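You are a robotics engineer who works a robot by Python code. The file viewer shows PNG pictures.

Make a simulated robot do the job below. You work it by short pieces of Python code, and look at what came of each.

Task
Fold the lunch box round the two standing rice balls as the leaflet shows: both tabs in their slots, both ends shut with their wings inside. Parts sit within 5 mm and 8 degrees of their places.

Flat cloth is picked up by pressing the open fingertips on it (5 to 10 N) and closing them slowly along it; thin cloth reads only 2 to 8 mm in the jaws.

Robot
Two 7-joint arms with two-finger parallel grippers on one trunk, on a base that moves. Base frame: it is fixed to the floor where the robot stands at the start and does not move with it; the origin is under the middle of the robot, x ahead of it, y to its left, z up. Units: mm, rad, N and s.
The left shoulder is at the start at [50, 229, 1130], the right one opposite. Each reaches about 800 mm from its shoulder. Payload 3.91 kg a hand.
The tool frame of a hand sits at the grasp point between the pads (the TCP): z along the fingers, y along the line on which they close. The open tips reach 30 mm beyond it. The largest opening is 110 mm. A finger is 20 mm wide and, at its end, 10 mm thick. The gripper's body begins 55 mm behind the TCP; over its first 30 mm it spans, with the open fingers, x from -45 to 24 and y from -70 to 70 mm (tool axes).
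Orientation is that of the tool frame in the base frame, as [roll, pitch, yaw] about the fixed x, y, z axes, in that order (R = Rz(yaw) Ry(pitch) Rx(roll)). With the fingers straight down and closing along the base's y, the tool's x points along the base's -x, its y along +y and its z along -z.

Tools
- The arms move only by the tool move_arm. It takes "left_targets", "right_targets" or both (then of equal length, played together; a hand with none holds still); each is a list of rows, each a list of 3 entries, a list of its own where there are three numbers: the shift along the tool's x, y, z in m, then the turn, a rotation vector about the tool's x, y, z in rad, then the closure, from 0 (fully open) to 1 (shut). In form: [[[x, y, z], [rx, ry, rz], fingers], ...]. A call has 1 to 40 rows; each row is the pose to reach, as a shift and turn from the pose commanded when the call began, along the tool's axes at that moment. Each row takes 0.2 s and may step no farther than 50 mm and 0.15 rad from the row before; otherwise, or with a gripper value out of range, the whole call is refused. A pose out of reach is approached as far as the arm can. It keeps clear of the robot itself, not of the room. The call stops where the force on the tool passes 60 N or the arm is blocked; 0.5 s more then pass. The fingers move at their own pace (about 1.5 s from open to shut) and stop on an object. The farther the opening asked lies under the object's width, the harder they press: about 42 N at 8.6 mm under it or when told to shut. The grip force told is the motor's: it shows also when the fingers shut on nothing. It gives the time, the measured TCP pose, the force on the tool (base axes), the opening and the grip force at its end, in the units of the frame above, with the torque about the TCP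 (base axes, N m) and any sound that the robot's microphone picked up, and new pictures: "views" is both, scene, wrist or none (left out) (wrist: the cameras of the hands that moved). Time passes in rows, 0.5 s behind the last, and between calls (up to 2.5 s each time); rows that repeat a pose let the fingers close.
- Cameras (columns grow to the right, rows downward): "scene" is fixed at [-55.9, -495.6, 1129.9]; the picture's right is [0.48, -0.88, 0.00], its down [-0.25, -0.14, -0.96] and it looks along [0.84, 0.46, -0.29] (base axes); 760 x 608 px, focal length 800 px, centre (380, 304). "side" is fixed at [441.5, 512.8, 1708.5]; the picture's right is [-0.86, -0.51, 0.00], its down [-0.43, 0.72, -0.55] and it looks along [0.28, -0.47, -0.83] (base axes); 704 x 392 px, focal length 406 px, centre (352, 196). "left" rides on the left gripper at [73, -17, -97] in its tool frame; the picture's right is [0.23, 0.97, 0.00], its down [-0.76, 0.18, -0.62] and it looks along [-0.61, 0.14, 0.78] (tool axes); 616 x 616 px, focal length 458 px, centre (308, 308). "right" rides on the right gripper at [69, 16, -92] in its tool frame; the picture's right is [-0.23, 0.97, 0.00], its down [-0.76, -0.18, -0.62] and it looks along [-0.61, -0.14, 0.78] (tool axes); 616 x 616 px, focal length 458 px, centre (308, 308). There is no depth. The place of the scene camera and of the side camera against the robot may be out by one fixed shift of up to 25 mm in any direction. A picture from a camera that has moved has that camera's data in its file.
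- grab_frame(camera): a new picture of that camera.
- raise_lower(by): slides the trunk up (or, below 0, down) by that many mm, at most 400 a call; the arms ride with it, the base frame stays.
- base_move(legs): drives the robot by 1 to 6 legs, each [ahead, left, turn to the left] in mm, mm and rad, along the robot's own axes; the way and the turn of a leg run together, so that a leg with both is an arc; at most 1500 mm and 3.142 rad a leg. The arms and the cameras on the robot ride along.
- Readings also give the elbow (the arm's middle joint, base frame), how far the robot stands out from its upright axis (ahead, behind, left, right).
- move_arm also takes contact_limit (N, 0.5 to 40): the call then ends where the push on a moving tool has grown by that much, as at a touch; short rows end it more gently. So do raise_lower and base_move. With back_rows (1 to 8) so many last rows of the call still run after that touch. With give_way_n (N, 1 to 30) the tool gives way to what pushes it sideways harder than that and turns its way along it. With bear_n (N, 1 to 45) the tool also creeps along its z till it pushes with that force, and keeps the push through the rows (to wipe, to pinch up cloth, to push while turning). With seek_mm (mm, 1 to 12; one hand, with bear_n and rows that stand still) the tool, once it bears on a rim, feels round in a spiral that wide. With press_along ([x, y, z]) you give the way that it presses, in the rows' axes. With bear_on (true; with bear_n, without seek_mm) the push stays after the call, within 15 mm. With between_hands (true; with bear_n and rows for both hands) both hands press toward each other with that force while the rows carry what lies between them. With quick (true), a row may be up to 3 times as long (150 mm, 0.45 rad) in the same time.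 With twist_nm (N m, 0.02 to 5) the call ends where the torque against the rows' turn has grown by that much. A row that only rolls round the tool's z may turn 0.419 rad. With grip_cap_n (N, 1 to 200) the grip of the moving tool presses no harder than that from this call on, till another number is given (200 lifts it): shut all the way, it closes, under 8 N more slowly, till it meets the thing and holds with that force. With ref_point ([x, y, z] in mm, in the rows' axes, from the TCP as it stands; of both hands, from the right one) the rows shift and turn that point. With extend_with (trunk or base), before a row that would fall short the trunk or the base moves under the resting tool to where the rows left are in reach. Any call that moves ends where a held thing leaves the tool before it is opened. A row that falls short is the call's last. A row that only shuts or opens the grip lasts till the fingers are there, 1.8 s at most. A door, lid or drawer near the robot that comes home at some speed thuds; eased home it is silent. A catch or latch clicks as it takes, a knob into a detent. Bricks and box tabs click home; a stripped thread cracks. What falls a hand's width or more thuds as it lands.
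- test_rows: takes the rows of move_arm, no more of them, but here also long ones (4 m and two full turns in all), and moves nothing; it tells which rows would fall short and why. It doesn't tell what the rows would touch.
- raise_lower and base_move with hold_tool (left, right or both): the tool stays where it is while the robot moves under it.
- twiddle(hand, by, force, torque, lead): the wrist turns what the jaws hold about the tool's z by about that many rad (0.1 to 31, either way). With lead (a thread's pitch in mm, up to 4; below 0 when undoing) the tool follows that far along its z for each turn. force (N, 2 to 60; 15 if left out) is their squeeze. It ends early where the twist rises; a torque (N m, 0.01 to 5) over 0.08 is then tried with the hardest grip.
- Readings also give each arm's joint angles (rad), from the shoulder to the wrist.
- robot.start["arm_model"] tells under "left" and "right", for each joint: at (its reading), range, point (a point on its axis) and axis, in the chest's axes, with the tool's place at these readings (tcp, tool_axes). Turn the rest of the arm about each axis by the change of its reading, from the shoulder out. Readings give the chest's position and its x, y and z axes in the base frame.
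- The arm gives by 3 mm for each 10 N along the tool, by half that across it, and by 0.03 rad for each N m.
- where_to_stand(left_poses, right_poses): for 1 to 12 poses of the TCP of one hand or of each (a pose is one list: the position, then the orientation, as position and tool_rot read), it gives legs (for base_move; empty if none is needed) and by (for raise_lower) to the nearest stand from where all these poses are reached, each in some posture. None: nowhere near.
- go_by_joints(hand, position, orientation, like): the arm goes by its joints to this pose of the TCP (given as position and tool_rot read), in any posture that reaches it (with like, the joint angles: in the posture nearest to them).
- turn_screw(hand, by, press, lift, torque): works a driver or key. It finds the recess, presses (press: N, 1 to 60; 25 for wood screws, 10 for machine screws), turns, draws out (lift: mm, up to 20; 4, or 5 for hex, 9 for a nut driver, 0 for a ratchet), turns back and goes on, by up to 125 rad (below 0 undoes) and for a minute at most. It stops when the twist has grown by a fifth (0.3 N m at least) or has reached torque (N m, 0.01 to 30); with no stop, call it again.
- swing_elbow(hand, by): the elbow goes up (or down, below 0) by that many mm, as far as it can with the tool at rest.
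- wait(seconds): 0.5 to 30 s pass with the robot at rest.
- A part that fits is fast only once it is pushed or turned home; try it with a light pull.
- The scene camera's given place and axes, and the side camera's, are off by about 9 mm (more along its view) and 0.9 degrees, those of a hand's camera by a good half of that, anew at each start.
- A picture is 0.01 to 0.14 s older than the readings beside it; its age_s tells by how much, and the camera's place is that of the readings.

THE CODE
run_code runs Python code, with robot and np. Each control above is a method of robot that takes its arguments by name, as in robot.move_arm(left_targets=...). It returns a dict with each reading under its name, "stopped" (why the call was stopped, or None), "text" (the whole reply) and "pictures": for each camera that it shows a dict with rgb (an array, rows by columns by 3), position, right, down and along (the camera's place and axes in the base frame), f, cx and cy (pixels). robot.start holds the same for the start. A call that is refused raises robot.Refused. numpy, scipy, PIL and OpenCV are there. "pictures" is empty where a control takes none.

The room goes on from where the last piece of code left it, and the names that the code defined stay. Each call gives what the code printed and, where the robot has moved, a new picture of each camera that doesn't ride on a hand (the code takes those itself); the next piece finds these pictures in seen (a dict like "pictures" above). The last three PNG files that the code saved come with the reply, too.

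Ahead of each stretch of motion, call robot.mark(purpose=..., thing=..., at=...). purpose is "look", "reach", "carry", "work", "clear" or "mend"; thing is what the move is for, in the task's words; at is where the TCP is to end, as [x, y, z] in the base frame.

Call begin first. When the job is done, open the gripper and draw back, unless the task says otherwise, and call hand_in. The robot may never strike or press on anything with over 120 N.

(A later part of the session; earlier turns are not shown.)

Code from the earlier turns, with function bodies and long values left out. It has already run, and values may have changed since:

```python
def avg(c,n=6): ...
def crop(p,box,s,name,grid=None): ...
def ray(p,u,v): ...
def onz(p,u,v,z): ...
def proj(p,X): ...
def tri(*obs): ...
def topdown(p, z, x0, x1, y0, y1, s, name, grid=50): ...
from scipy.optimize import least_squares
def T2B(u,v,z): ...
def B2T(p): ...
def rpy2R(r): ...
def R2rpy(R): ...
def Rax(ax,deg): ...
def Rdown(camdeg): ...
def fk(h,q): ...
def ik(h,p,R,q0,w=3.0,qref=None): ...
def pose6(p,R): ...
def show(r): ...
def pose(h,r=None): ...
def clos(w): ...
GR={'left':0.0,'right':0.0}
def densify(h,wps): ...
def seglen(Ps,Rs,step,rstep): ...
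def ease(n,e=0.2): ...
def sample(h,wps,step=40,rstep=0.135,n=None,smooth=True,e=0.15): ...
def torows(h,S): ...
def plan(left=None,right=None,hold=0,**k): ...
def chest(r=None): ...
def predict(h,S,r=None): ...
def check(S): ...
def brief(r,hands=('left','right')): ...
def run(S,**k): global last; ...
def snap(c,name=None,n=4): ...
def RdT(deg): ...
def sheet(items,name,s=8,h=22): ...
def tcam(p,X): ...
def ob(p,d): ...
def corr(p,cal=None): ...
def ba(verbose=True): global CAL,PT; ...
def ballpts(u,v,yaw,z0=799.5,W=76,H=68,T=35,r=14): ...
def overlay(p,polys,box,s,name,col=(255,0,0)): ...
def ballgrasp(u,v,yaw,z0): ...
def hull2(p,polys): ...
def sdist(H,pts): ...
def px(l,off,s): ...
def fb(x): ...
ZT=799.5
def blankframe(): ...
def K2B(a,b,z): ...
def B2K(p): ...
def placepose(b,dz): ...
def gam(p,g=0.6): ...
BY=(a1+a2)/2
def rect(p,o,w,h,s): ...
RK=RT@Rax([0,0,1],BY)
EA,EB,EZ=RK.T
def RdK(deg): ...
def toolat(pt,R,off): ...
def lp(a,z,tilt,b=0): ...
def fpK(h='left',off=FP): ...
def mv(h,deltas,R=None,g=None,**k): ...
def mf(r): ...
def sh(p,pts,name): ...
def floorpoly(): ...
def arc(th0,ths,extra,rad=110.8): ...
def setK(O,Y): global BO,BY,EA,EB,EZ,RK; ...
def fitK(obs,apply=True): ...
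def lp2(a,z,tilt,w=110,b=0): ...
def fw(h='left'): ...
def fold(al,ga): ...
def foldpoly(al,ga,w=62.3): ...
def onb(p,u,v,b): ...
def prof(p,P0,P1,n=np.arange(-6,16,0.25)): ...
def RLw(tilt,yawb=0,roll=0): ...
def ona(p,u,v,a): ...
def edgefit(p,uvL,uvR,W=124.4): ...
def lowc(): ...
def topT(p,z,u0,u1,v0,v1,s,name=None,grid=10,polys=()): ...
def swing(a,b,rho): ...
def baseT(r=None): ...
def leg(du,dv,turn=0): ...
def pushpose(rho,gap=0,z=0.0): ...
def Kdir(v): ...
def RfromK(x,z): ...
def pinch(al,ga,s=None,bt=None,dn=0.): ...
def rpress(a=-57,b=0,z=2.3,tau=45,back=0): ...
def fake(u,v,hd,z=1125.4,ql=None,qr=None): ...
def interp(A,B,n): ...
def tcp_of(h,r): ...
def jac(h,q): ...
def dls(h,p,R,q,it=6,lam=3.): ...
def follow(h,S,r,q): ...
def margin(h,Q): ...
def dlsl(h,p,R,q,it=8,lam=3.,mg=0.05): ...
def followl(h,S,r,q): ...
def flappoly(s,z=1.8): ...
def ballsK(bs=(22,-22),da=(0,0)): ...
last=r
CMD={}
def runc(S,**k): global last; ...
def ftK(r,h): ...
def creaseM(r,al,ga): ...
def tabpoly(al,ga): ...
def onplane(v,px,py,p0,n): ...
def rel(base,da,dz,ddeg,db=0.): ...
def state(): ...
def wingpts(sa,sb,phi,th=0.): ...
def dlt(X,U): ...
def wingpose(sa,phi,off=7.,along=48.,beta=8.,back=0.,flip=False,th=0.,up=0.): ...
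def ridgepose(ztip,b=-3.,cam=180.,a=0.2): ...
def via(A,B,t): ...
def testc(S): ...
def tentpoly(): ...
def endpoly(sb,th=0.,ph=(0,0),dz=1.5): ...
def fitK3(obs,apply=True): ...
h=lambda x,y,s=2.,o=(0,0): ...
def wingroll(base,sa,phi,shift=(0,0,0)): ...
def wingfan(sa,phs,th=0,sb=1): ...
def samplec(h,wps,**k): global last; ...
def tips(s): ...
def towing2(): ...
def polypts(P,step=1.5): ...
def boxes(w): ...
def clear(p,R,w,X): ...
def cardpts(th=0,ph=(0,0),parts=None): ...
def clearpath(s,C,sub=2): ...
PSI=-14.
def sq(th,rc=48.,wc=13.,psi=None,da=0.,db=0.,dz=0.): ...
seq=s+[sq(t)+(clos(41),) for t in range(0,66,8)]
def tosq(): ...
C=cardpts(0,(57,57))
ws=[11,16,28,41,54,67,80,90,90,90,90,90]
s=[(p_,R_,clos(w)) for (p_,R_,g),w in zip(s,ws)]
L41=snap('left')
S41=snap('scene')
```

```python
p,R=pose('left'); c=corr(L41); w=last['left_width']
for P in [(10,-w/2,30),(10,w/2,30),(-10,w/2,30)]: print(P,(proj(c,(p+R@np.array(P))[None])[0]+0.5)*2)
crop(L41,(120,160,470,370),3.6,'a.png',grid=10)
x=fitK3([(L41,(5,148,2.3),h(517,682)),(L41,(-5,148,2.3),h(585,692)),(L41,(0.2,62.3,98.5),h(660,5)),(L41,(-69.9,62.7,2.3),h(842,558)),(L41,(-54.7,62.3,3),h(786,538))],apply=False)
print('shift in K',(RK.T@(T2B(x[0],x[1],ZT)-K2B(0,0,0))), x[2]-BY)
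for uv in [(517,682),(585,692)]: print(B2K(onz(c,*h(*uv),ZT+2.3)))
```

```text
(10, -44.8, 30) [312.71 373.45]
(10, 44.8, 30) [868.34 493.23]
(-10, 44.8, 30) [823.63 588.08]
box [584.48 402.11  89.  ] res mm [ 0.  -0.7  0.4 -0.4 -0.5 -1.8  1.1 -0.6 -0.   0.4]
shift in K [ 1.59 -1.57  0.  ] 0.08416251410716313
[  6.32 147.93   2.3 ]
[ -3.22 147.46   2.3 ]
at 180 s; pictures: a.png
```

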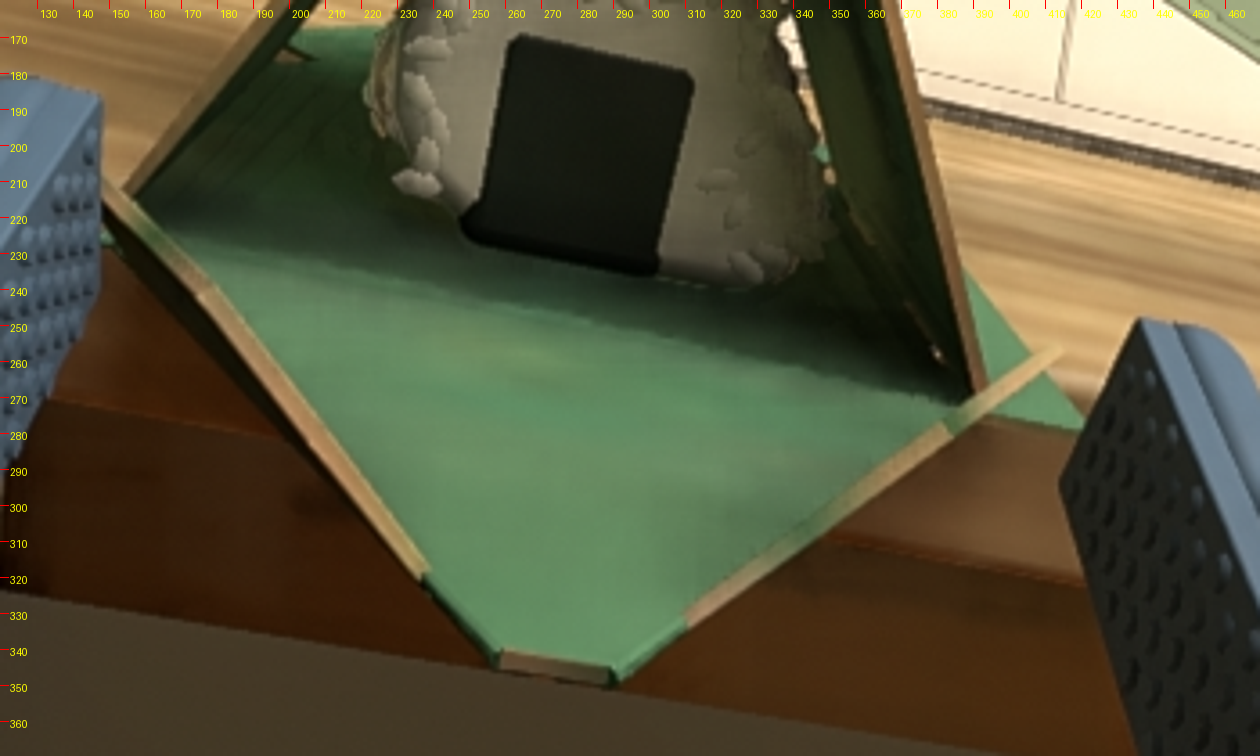

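```python
CMD['left']=(CMD['left'][0]+Kdir([-0.7,-0.2,-1.2]),CMD['left'][1])
T=B2T(K2B(0.65,-0.7,0)); setK(T[:2],BY)
rows=[sq(0,wc=wc)+(clos(w),) for wc,w in ((10.5,78),(11,66),(12,55),(12.7,46),(13,41),(13,41))]
robot.mark(purpose='work',thing='both wings of the near end (press in)',at=rows[-1][0].tolist())
r=runc({'left':rows}); print(mf(r))
L42=snap('left'); S42=snap('scene')
overlay(L42,tentpoly()+endpoly(1,0,(113,113))+wingfan(1,(100,))+wingfan(-1,(100,)),(120,130,470,370),3.6,'a.png'); crop(L42,(120,130,470,370),3.6,'c.png',grid=10)
overlay(S42,endpoly(1,0,(113,113)),(0,270,160,390),7,'b.png')
```

```text
t 183.2 stopped None | sound: []
left T [441.04 404.62 817.1 ] rpy [0.011, -1.328, 2.863] F_T [-1.21 -0.52  0.5 ] tq [0.01, 0.01, 0.0] w 40.7 g 1.3 elbowT [ 91. 544. 979.] q [1.07, 0.476, -2.176, 1.599, -1.417, -1.194, -0.576]
left meas-cmd K [0.7 0.1 0.7] rot deg [0.1 0.2 0.2]
{}
at 183 s; pictures: scene, side, a.png, c.png, b.png
```

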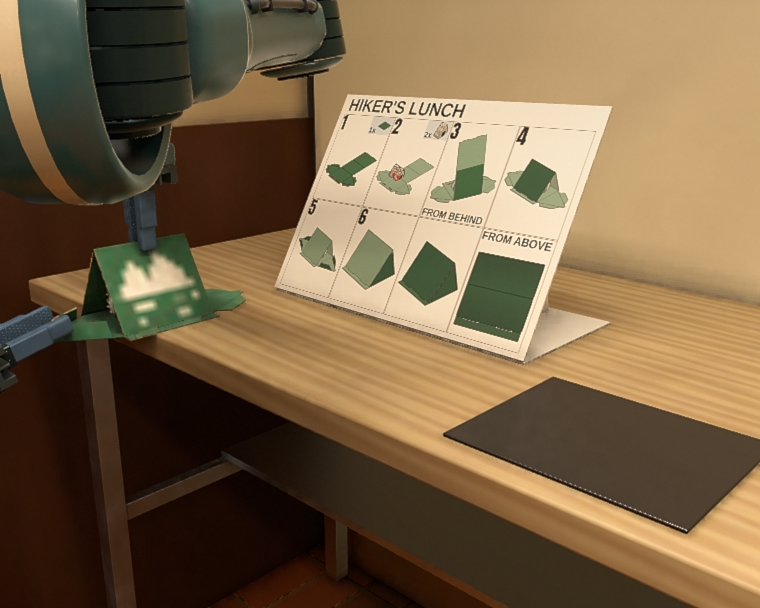

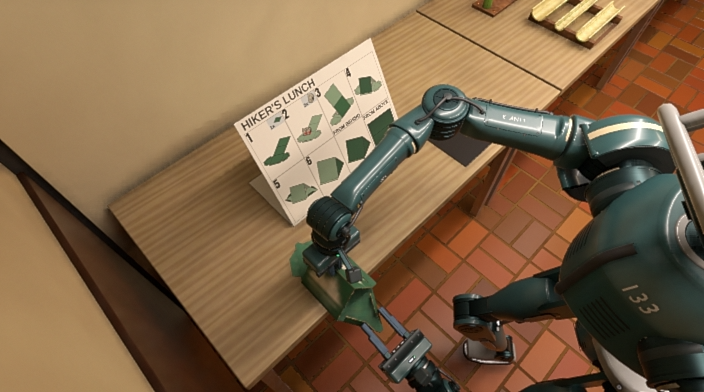

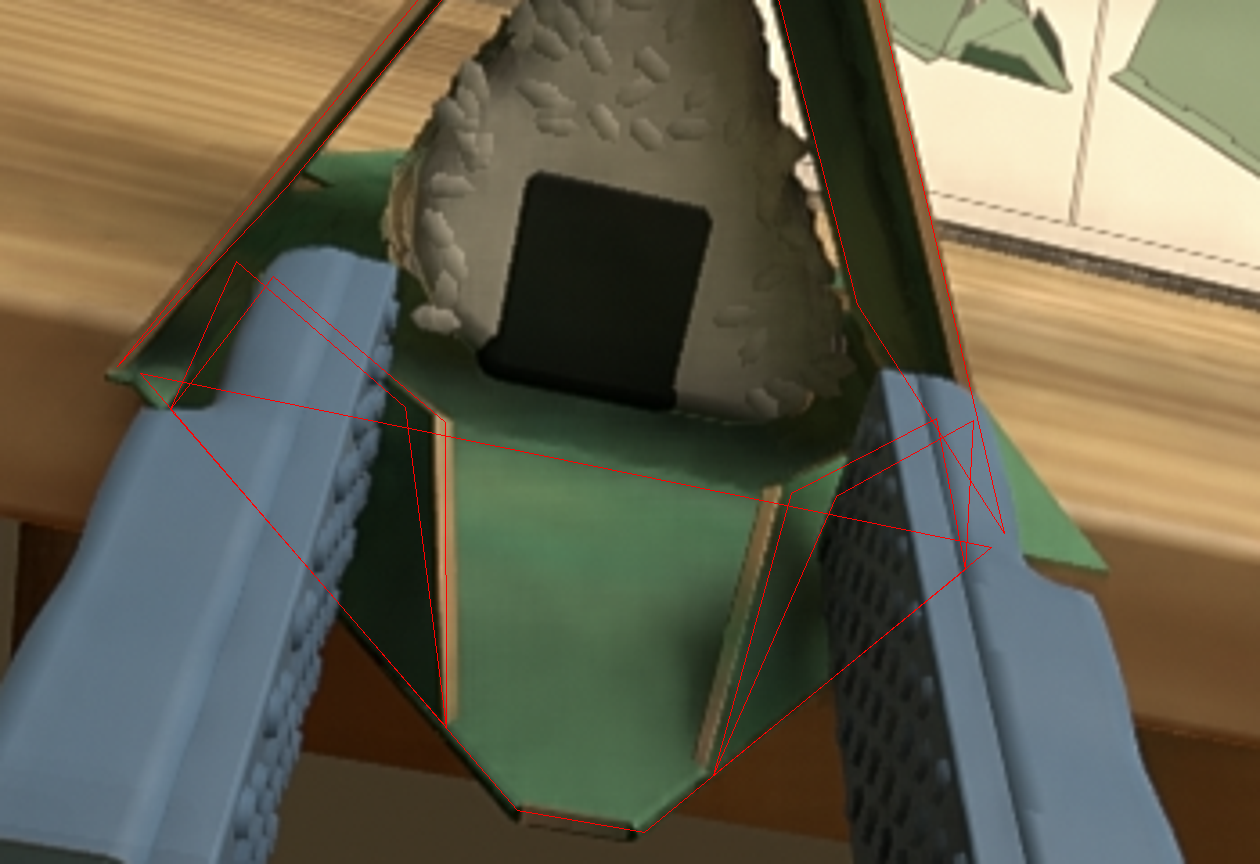

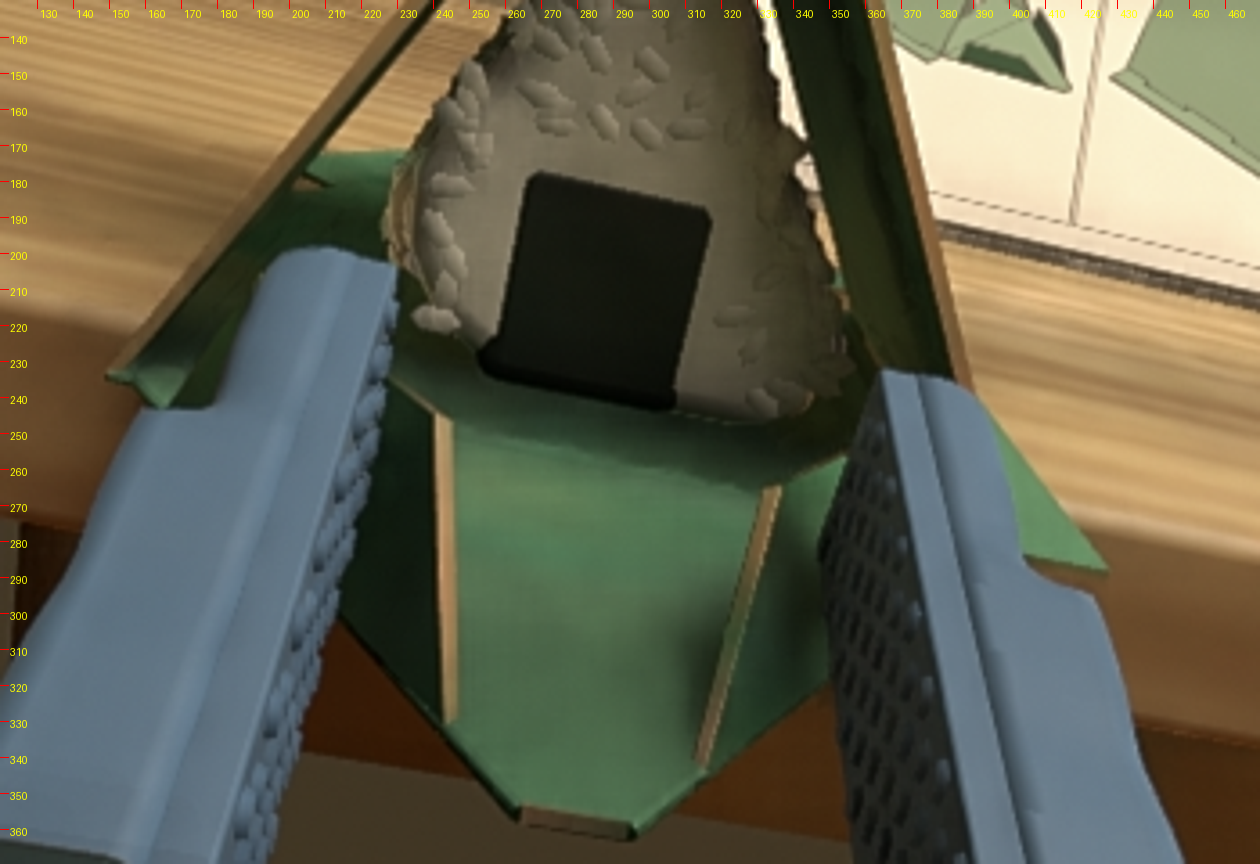

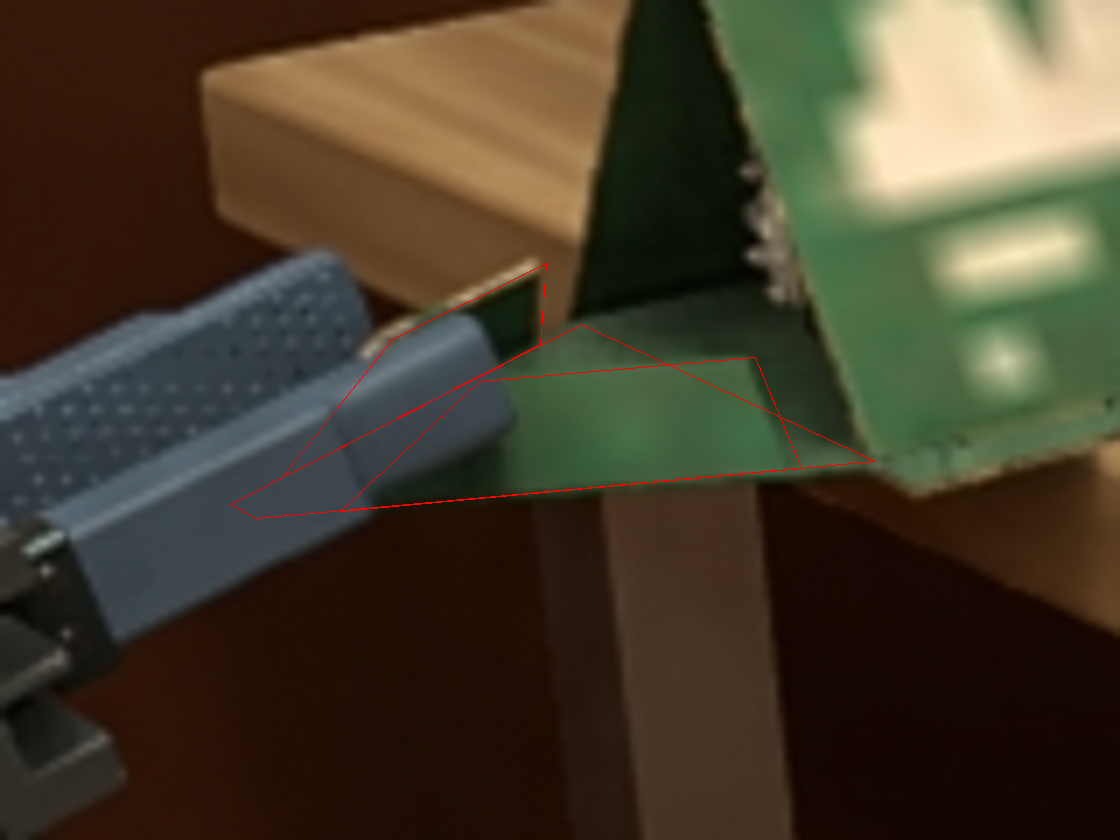

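```python
def lift(th): return sq(th,psi=max(PSI,th-50))+(clos(41),)
robot.mark(purpose='work',thing='near end (fold up, wings inside)',at=lift(62)[0].tolist())
rows=[lift(t) for t in 28*ease(6,0.2)]
r=runc({'left':rows}); print(mf(r))
L43=snap('left'); S43=snap('scene')
overlay(L43,tentpoly()+endpoly(1,28,(115,113)),(100,130,480,400),3.2,'a.png')
overlay(S43,endpoly(1,28,(115,113)),(0,260,160,380),7,'b.png')
```

```text
t 184.7 stopped None | sound: []
left T [452.22 404.51 836.9 ] rpy [0.007, -1.329, 2.863] F_T [-1.18 -1.03  0.5 ] tq [0.02, -0.02, -0.04] w 40.7 g 0.1 elbowT [ 92. 550. 987.] q [1.107, 0.482, -2.147, 1.644, -1.381, -1.154, -0.607]
left meas-cmd K [ 0.8  0.6 -0.6] rot deg [0.1 0.1 0. ]
{}
at 185 s; pictures: scene, side, a.png, b.png
```

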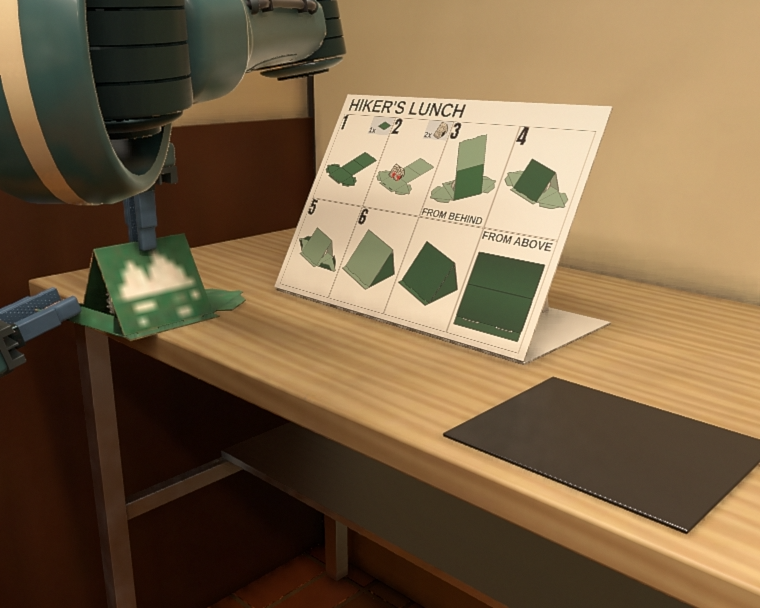

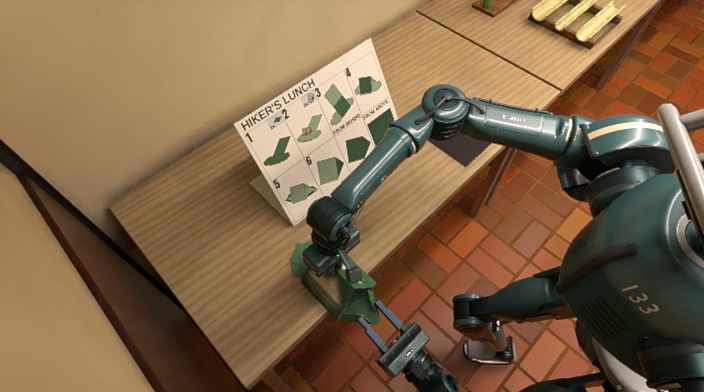

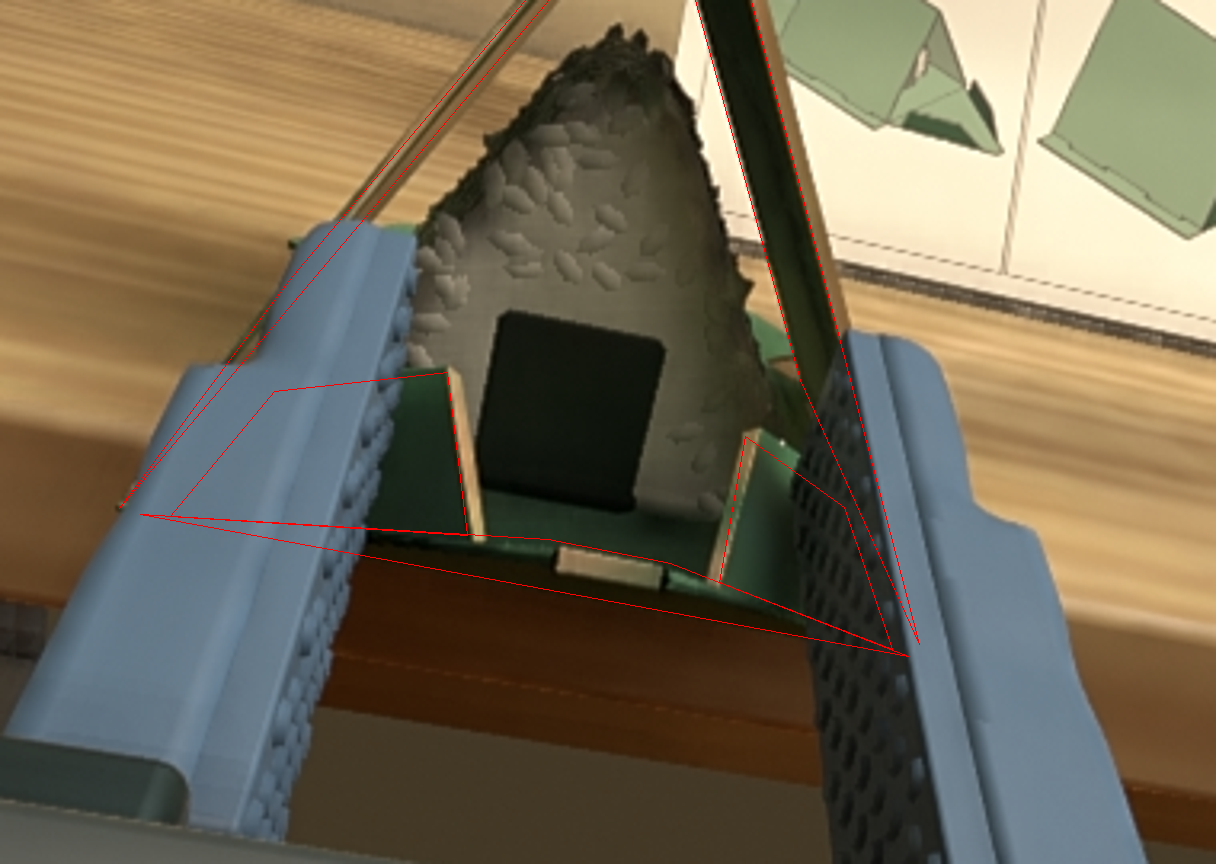

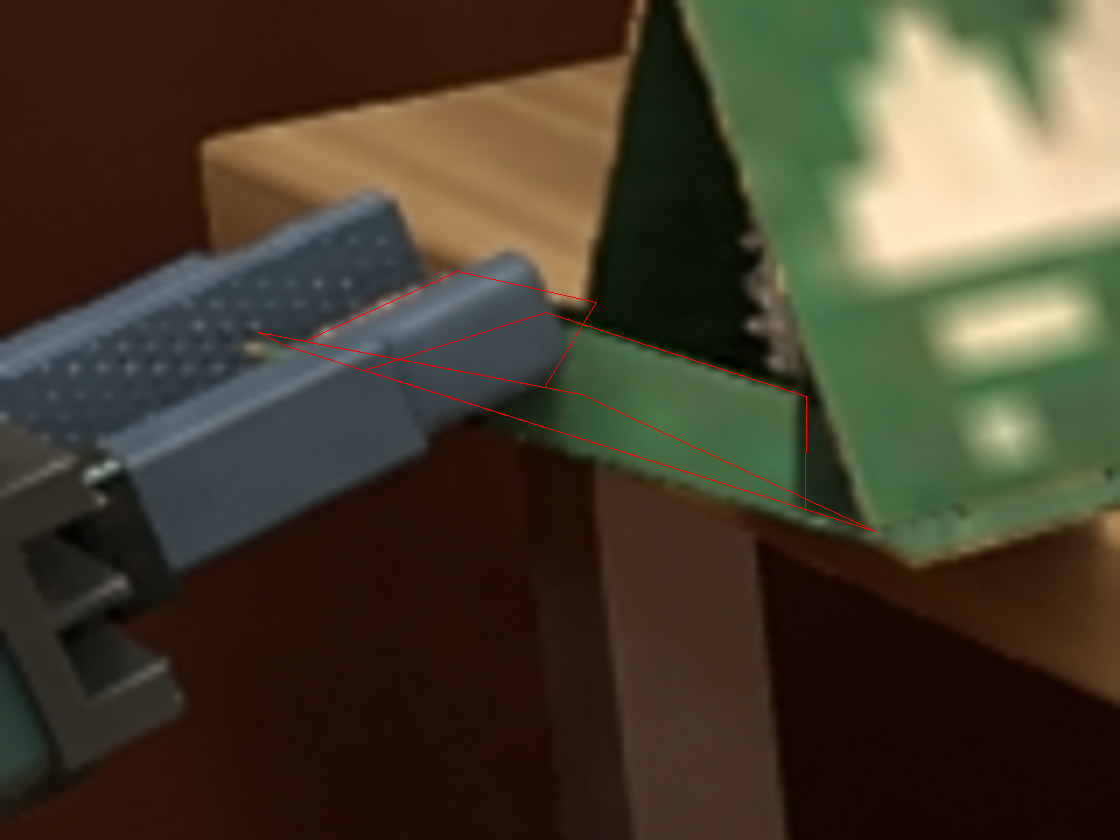

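```python
X=cardpts(0)['tent']
print([(t,round(clear(*lift(t)[:2],41,X),1)) for t in (50,56,60,64,68)])
def lift(th): return sq(th,psi=max(PSI,th-52))+(clos(41),)
rows=[lift(t) for t in 28+35*ease(8,0.2)]
r=runc({'left':rows}); print(mf(r))
L44=snap('left'); S44=snap('scene'); R44=snap('right')
overlay(L44,tentpoly()+endpoly(1,62,(113,113)),(100,30,480,400),2.6,'a.png')
overlay(S44,endpoly(1,62,(113,113)),(0,240,160,360),7,'b.png')
crop(R44,(100,0,450,150),3.4,'c.png')
```

```text
[(50, np.float64(20.7)), (56, np.float64(14.0)), (60, np.float64(9.6)), (64, np.float64(5.2)), (68, np.float64(1.3))]
t 186.8 stopped None | sound: []
left T [483.45 403.6  866.1 ] rpy [3.13, -1.377, -0.257] F_T [-0.19 -0.05  0.6 ] tq [0.0, -0.01, -0.03] w 40.9 g 0.1 elbowT [ 106.  572. 1064.] q [1.382, 0.511, -2.126, 1.888, -0.691, -0.789, -0.993]
left meas-cmd K [ 0.5 -0.6  0.9] rot deg [0.1 0.1 0.2]
{}
at 187 s; pictures: scene, side, a.png, b.png, c.png
```

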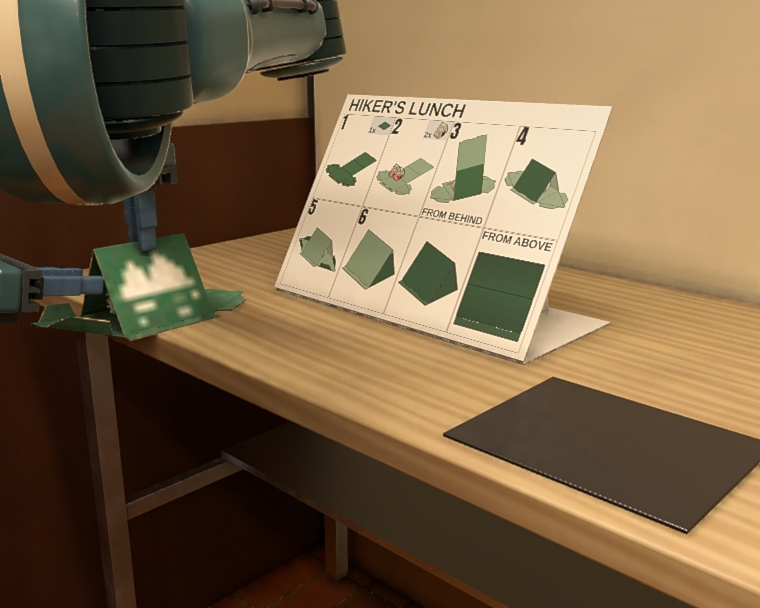

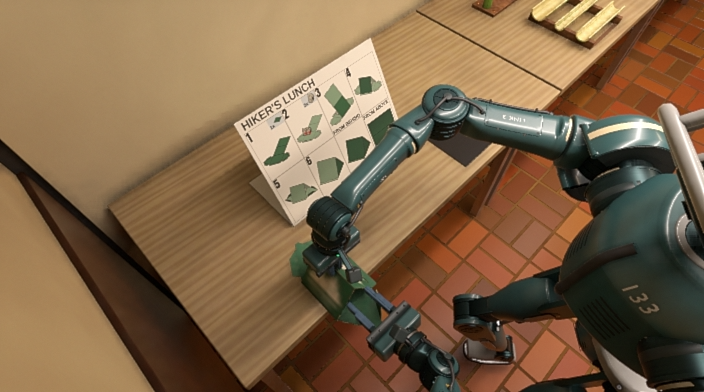

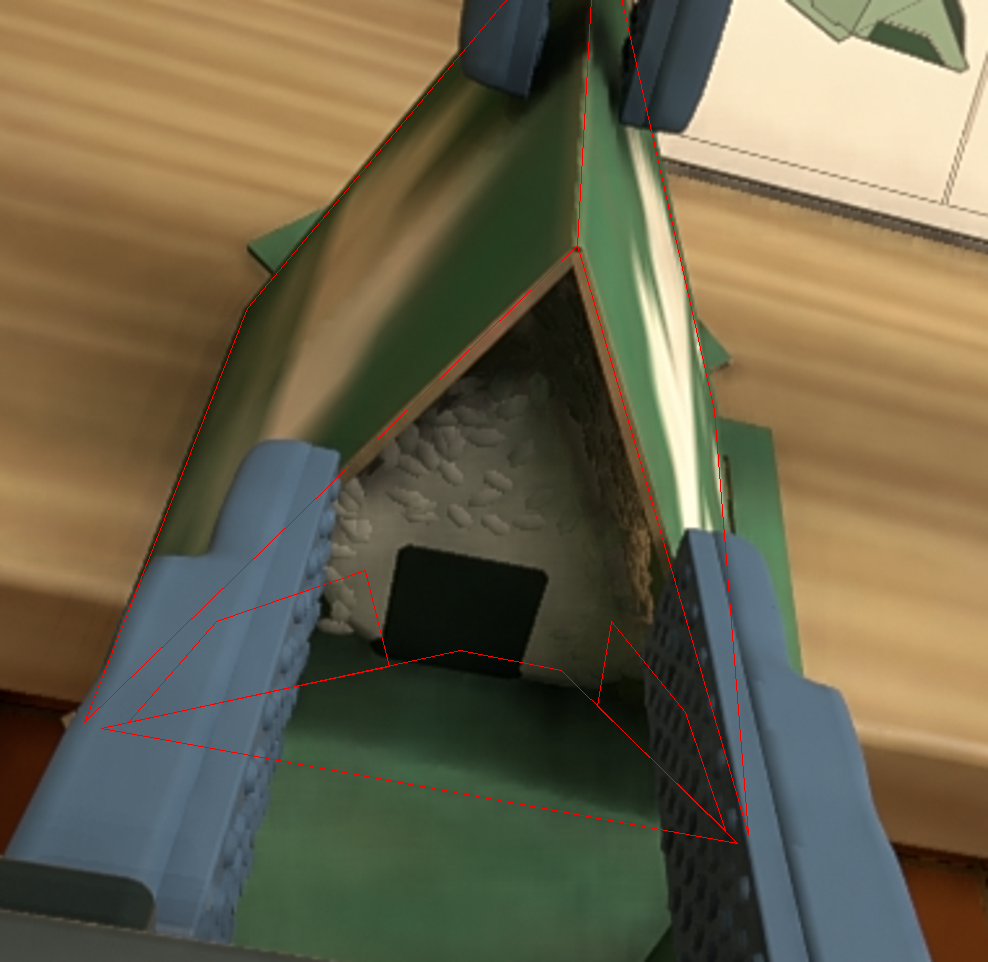

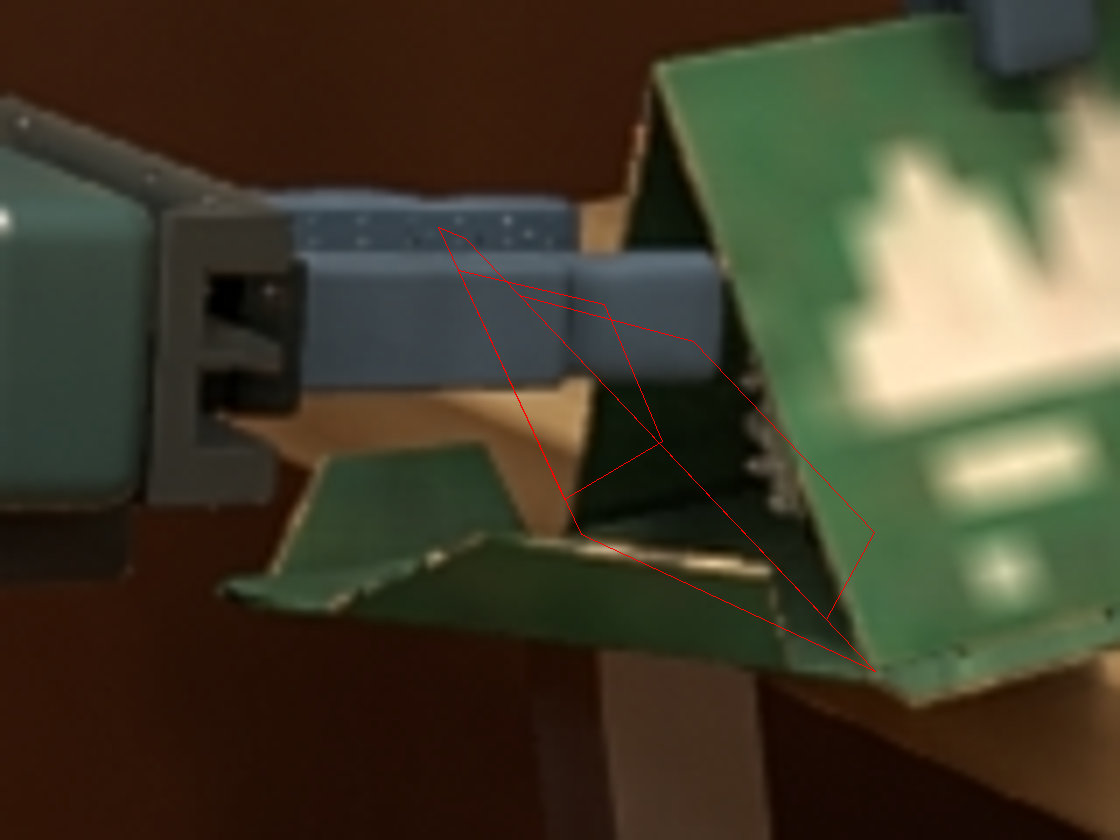

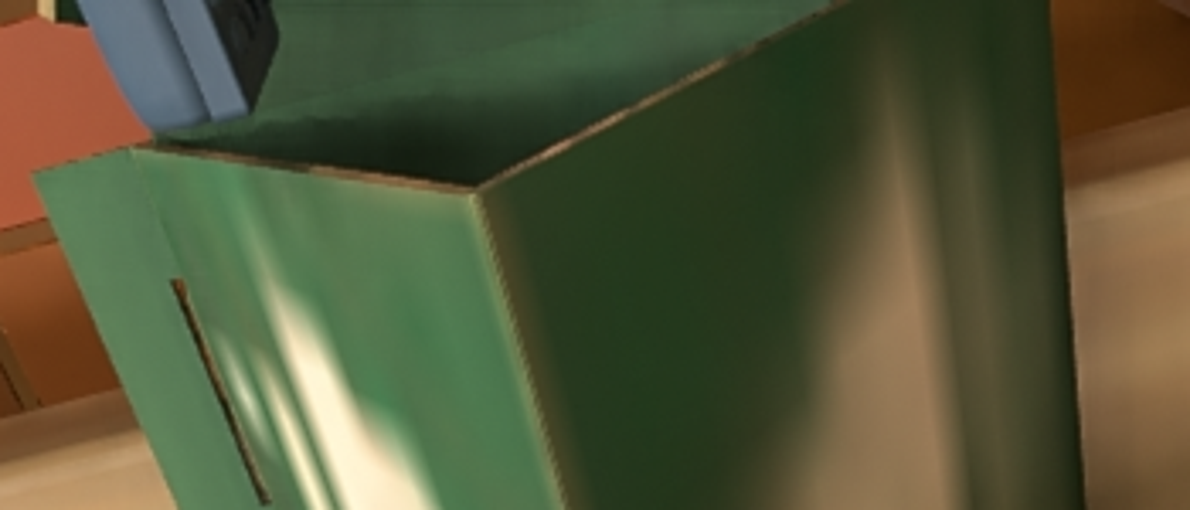

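```python
def fitend(obs,x0,sb=1,shift=False):
    "obs: (view,key,uv); key ('t',sa) flap tip corner, (sa,i) wing point. x=(th,phi-,phi+)"
    def P(key,x):
        if key[0]=='t': t=np.radians(x[0]); return np.array([5*key[1],sb*(63+85*np.cos(t)),1.5+85*np.sin(t)])
        return wingpts(key[0],sb,x[1] if key[0]<0 else x[2],x[0])[key[1]]+[0,0,1.5]
    def f(x):
        e=[]
        for v,key,uv in obs:
            X=K2B(*(P(key,x)+([x[3],x[4],0] if shift else 0))); c=corr(v); e+=list((proj(c,X[None])[0]-uv)*np.linalg.norm(X-c['position'])/c['f'])
        return np.r_[e,0.001*(x[:3]-x0[:3]),0.3*x[3:]]
    s=least_squares(f,np.array(list(x0)+([0,0] if shift else []),float)); print('th,phi-,phi+',s.x.round(1),'res',s.fun[:2*len(obs)].round(1)); return s.x
o=(0,240)
fitend([(S44,('t',1),h(222,590,7,o)),(S44,(-1,2),h(770,570,7,o)),(S44,(-1,1),h(480,537,7,o)),(S44,(1,2),h(485,447,7,o)),(S44,(1,1),h(330,459,7,o)),(S44,(-1,0),h(335,608,7,o))],[10,65,65],shift=True)
o=(0,270)
fitend([(S41,('t',1),h(218,502,7,o)),(S41,(-1,2),h(745,408,7,o)),(S41,(1,2),h(447,264,7,o)),(S41,(1,1),h(285,345,7,o))],[0,57,57],shift=True)
overlay(S44,endpoly(1,10,(65,65)),(0,240,160,360),7,'b.png')
D44=snap('side'); overlay(D44,endpoly(1,10,(65,65)),(310,270,410,370),9,'c.png')
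```

```text
th,phi-,phi+ [14.9 62.7 64.2 -0.3  1.7] res [-0.2 -0.2 -0.2  0.3  1.6  0.1 -0.1 -1.2 -0.2 -0.  -0.8  0.7]
th,phi-,phi+ [ 0.3 52.6 53.5  0.7  1.4] res [ 0.4  0.1 -0.4  0.  -0.4  0.6  0.5 -0.6]
at 187 s; pictures: b.png, c.png
```

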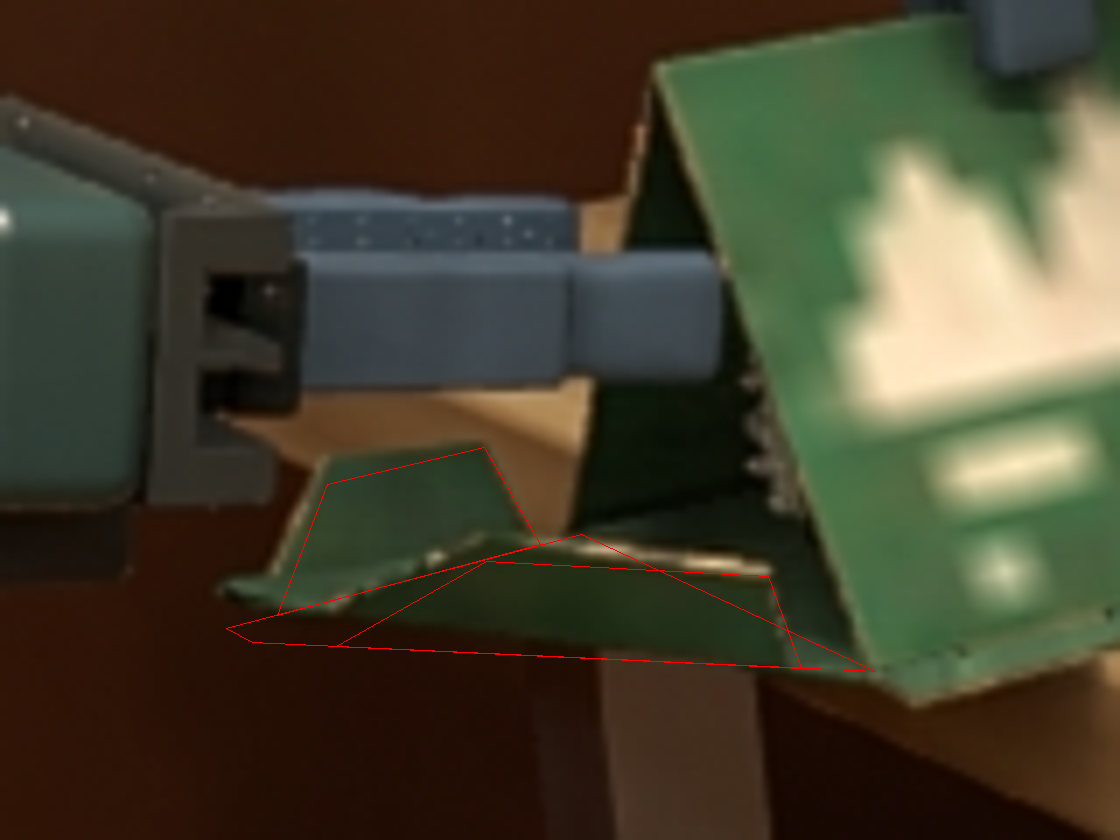

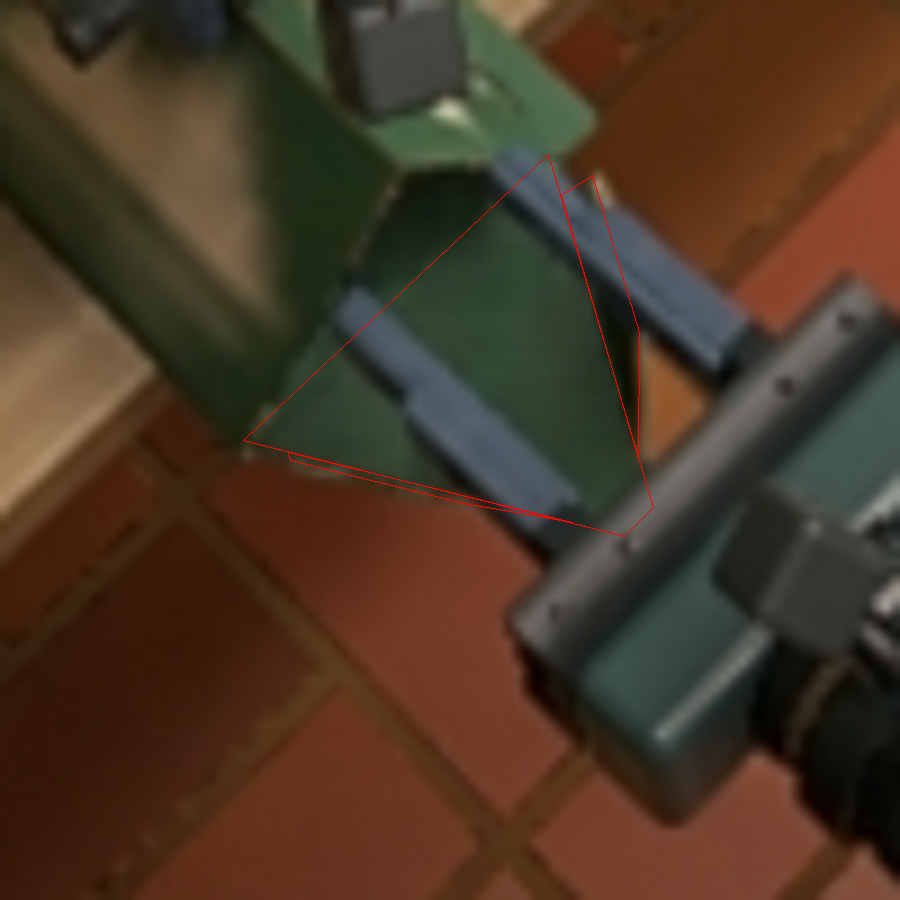

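```python
REL=54.
def cl(th,rc=49.,wc=14.,da=-0.5,**k): return sq(th,rc=rc,wc=wc,psi=th-REL,da=da,**k)
T=cl(15,wc=12,rc=50.5)
p,R=CMD['left']; m=via((p,R),T,0.5)
s=samplec('left',[(m[0]+EB*8+EZ*5,m[1],clos(90)),(T[0],T[1],clos(90))],step=14,rstep=0.11,e=0.15)
s=[(p_,R_,clos(min(90,41+13*(i+1)))) for i,(p_,R_,g) in enumerate(s)]
print(tips(s)); C=cardpts(15,(64,64)); clearpath(s,C); clearpath([(p_,R_,s[max(0,i-2)][2]) for i,(p_,R_,g) in enumerate(s)],C)
testc({'left':s+[cl(t)+(clos(38),) for t in range(15,66,8)]})
for t in (15,36,50,60,63): print(t,{k:round(clear(*cl(t,da=0),41.4,X),1) for k,X in cardpts(t,(110,110)).items()})
```

```text
[[0, 75, 60], [0, 83, 58], [0, 90, 56], [0, 96, 54], [0, 101, 51], [0, 105, 47], [0, 110, 43], [0, 113, 37], [-1, 115, 34]]
flap [20, 23, 27, 30, 28, 26, 23, 21, 19]
w- [20, 15, 13, 14, 11, 10, 8, 9, 10]
w+ [20, 15, 13, 13, 11, 9, 8, 8, 9]
tent [13, 21, 27, 33, 36, 39, 42, 45, 46]
flap [20, 23, 26, 24, 25, 26, 23, 21, 19]
w- [20, 14, 10, 7, 8, 10, 8, 9, 10]
w+ [20, 14, 10, 7, 8, 9, 8, 8, 9]
tent [13, 20, 26, 31, 35, 39, 42, 45, 46]
test: every row is in reach [16]
15 {'flap': np.float64(0.0), 'w-': np.float64(-0.0), 'w+': np.float64(-0.0), 'tent': np.float64(44.3)}
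36 {'flap': np.float64(0.0), 'w-': np.float64(-0.0), 'w+': np.float64(-0.0), 'tent': np.float64(31.3)}
50 {'flap': np.float64(0.0), 'w-': np.float64(-0.0), 'w+': np.float64(-0.0), 'tent': np.float64(20.6)}
60 {'flap': np.float64(0.0), 'w-': np.float64(-0.0), 'w+': np.float64(-0.0), 'tent': np.float64(10.7)}
63 {'flap': np.float64(0.0), 'w-': np.float64(-0.0), 'w+': np.float64(-0.0), 'tent': np.float64(7.4)}
at 187 s; pictures: scene, side
```

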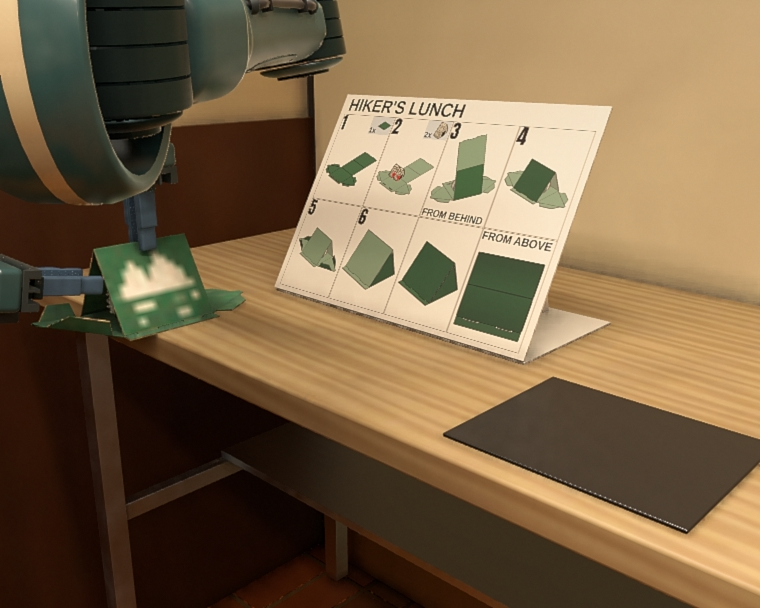

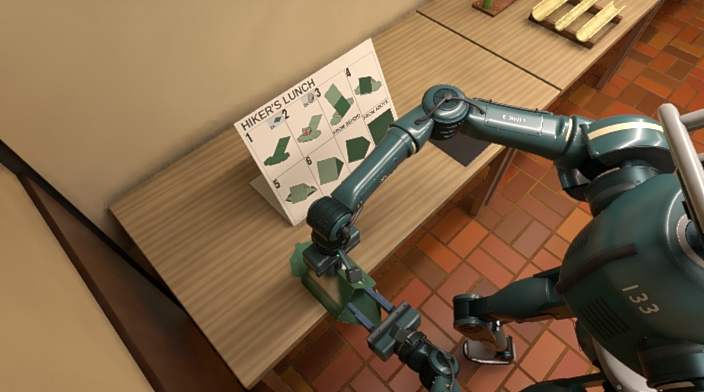

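```python
s=[(p_,R_,max(g,clos(84))) for p_,R_,g in s]
s+=[cl(15,wc=wc,rc=49+(14-wc)*0.73)+(clos(w),) for wc,w in ((12.5,72),(13,60),(13.5,50),(14,43),(14,37.5),(14,37.5),(14,37.5))]
robot.mark(purpose='mend',thing='both wings of the near end (take hold anew)',at=s[-1][0].tolist())
r=runc({'left':s},grip_cap_n=12); print(mf(r))
L45=snap('left'); S45=snap('scene')
overlay(L45,tentpoly()+endpoly(1,15,(110,110)),(100,60,480,400),2.8,'a.png')
overlay(S45,endpoly(1,15,(110,110)),(0,260,160,380),7,'b.png')
```

```text
t 193.3 stopped None | sound: []
left T [445.87 404.73 816.7 ] rpy [0.007, -0.893, 2.87] F_T [-2.77  0.32  0.1 ] tq [-0.03, -0.02, 0.02] w 40.8 g 10.7 elbowT [119. 489. 923.] q [0.862, 0.276, -2.056, 1.134, -1.716, -1.56, -0.339]
left meas-cmd K [1.4 1.5 0.6] rot deg [0.2 0.3 0.3]
{'left': array([1.05, 2.36, 0.54]), 'right': array([-1.26, -0.04,  8.18])}
at 193 s; pictures: scene, side, a.png, b.png
```

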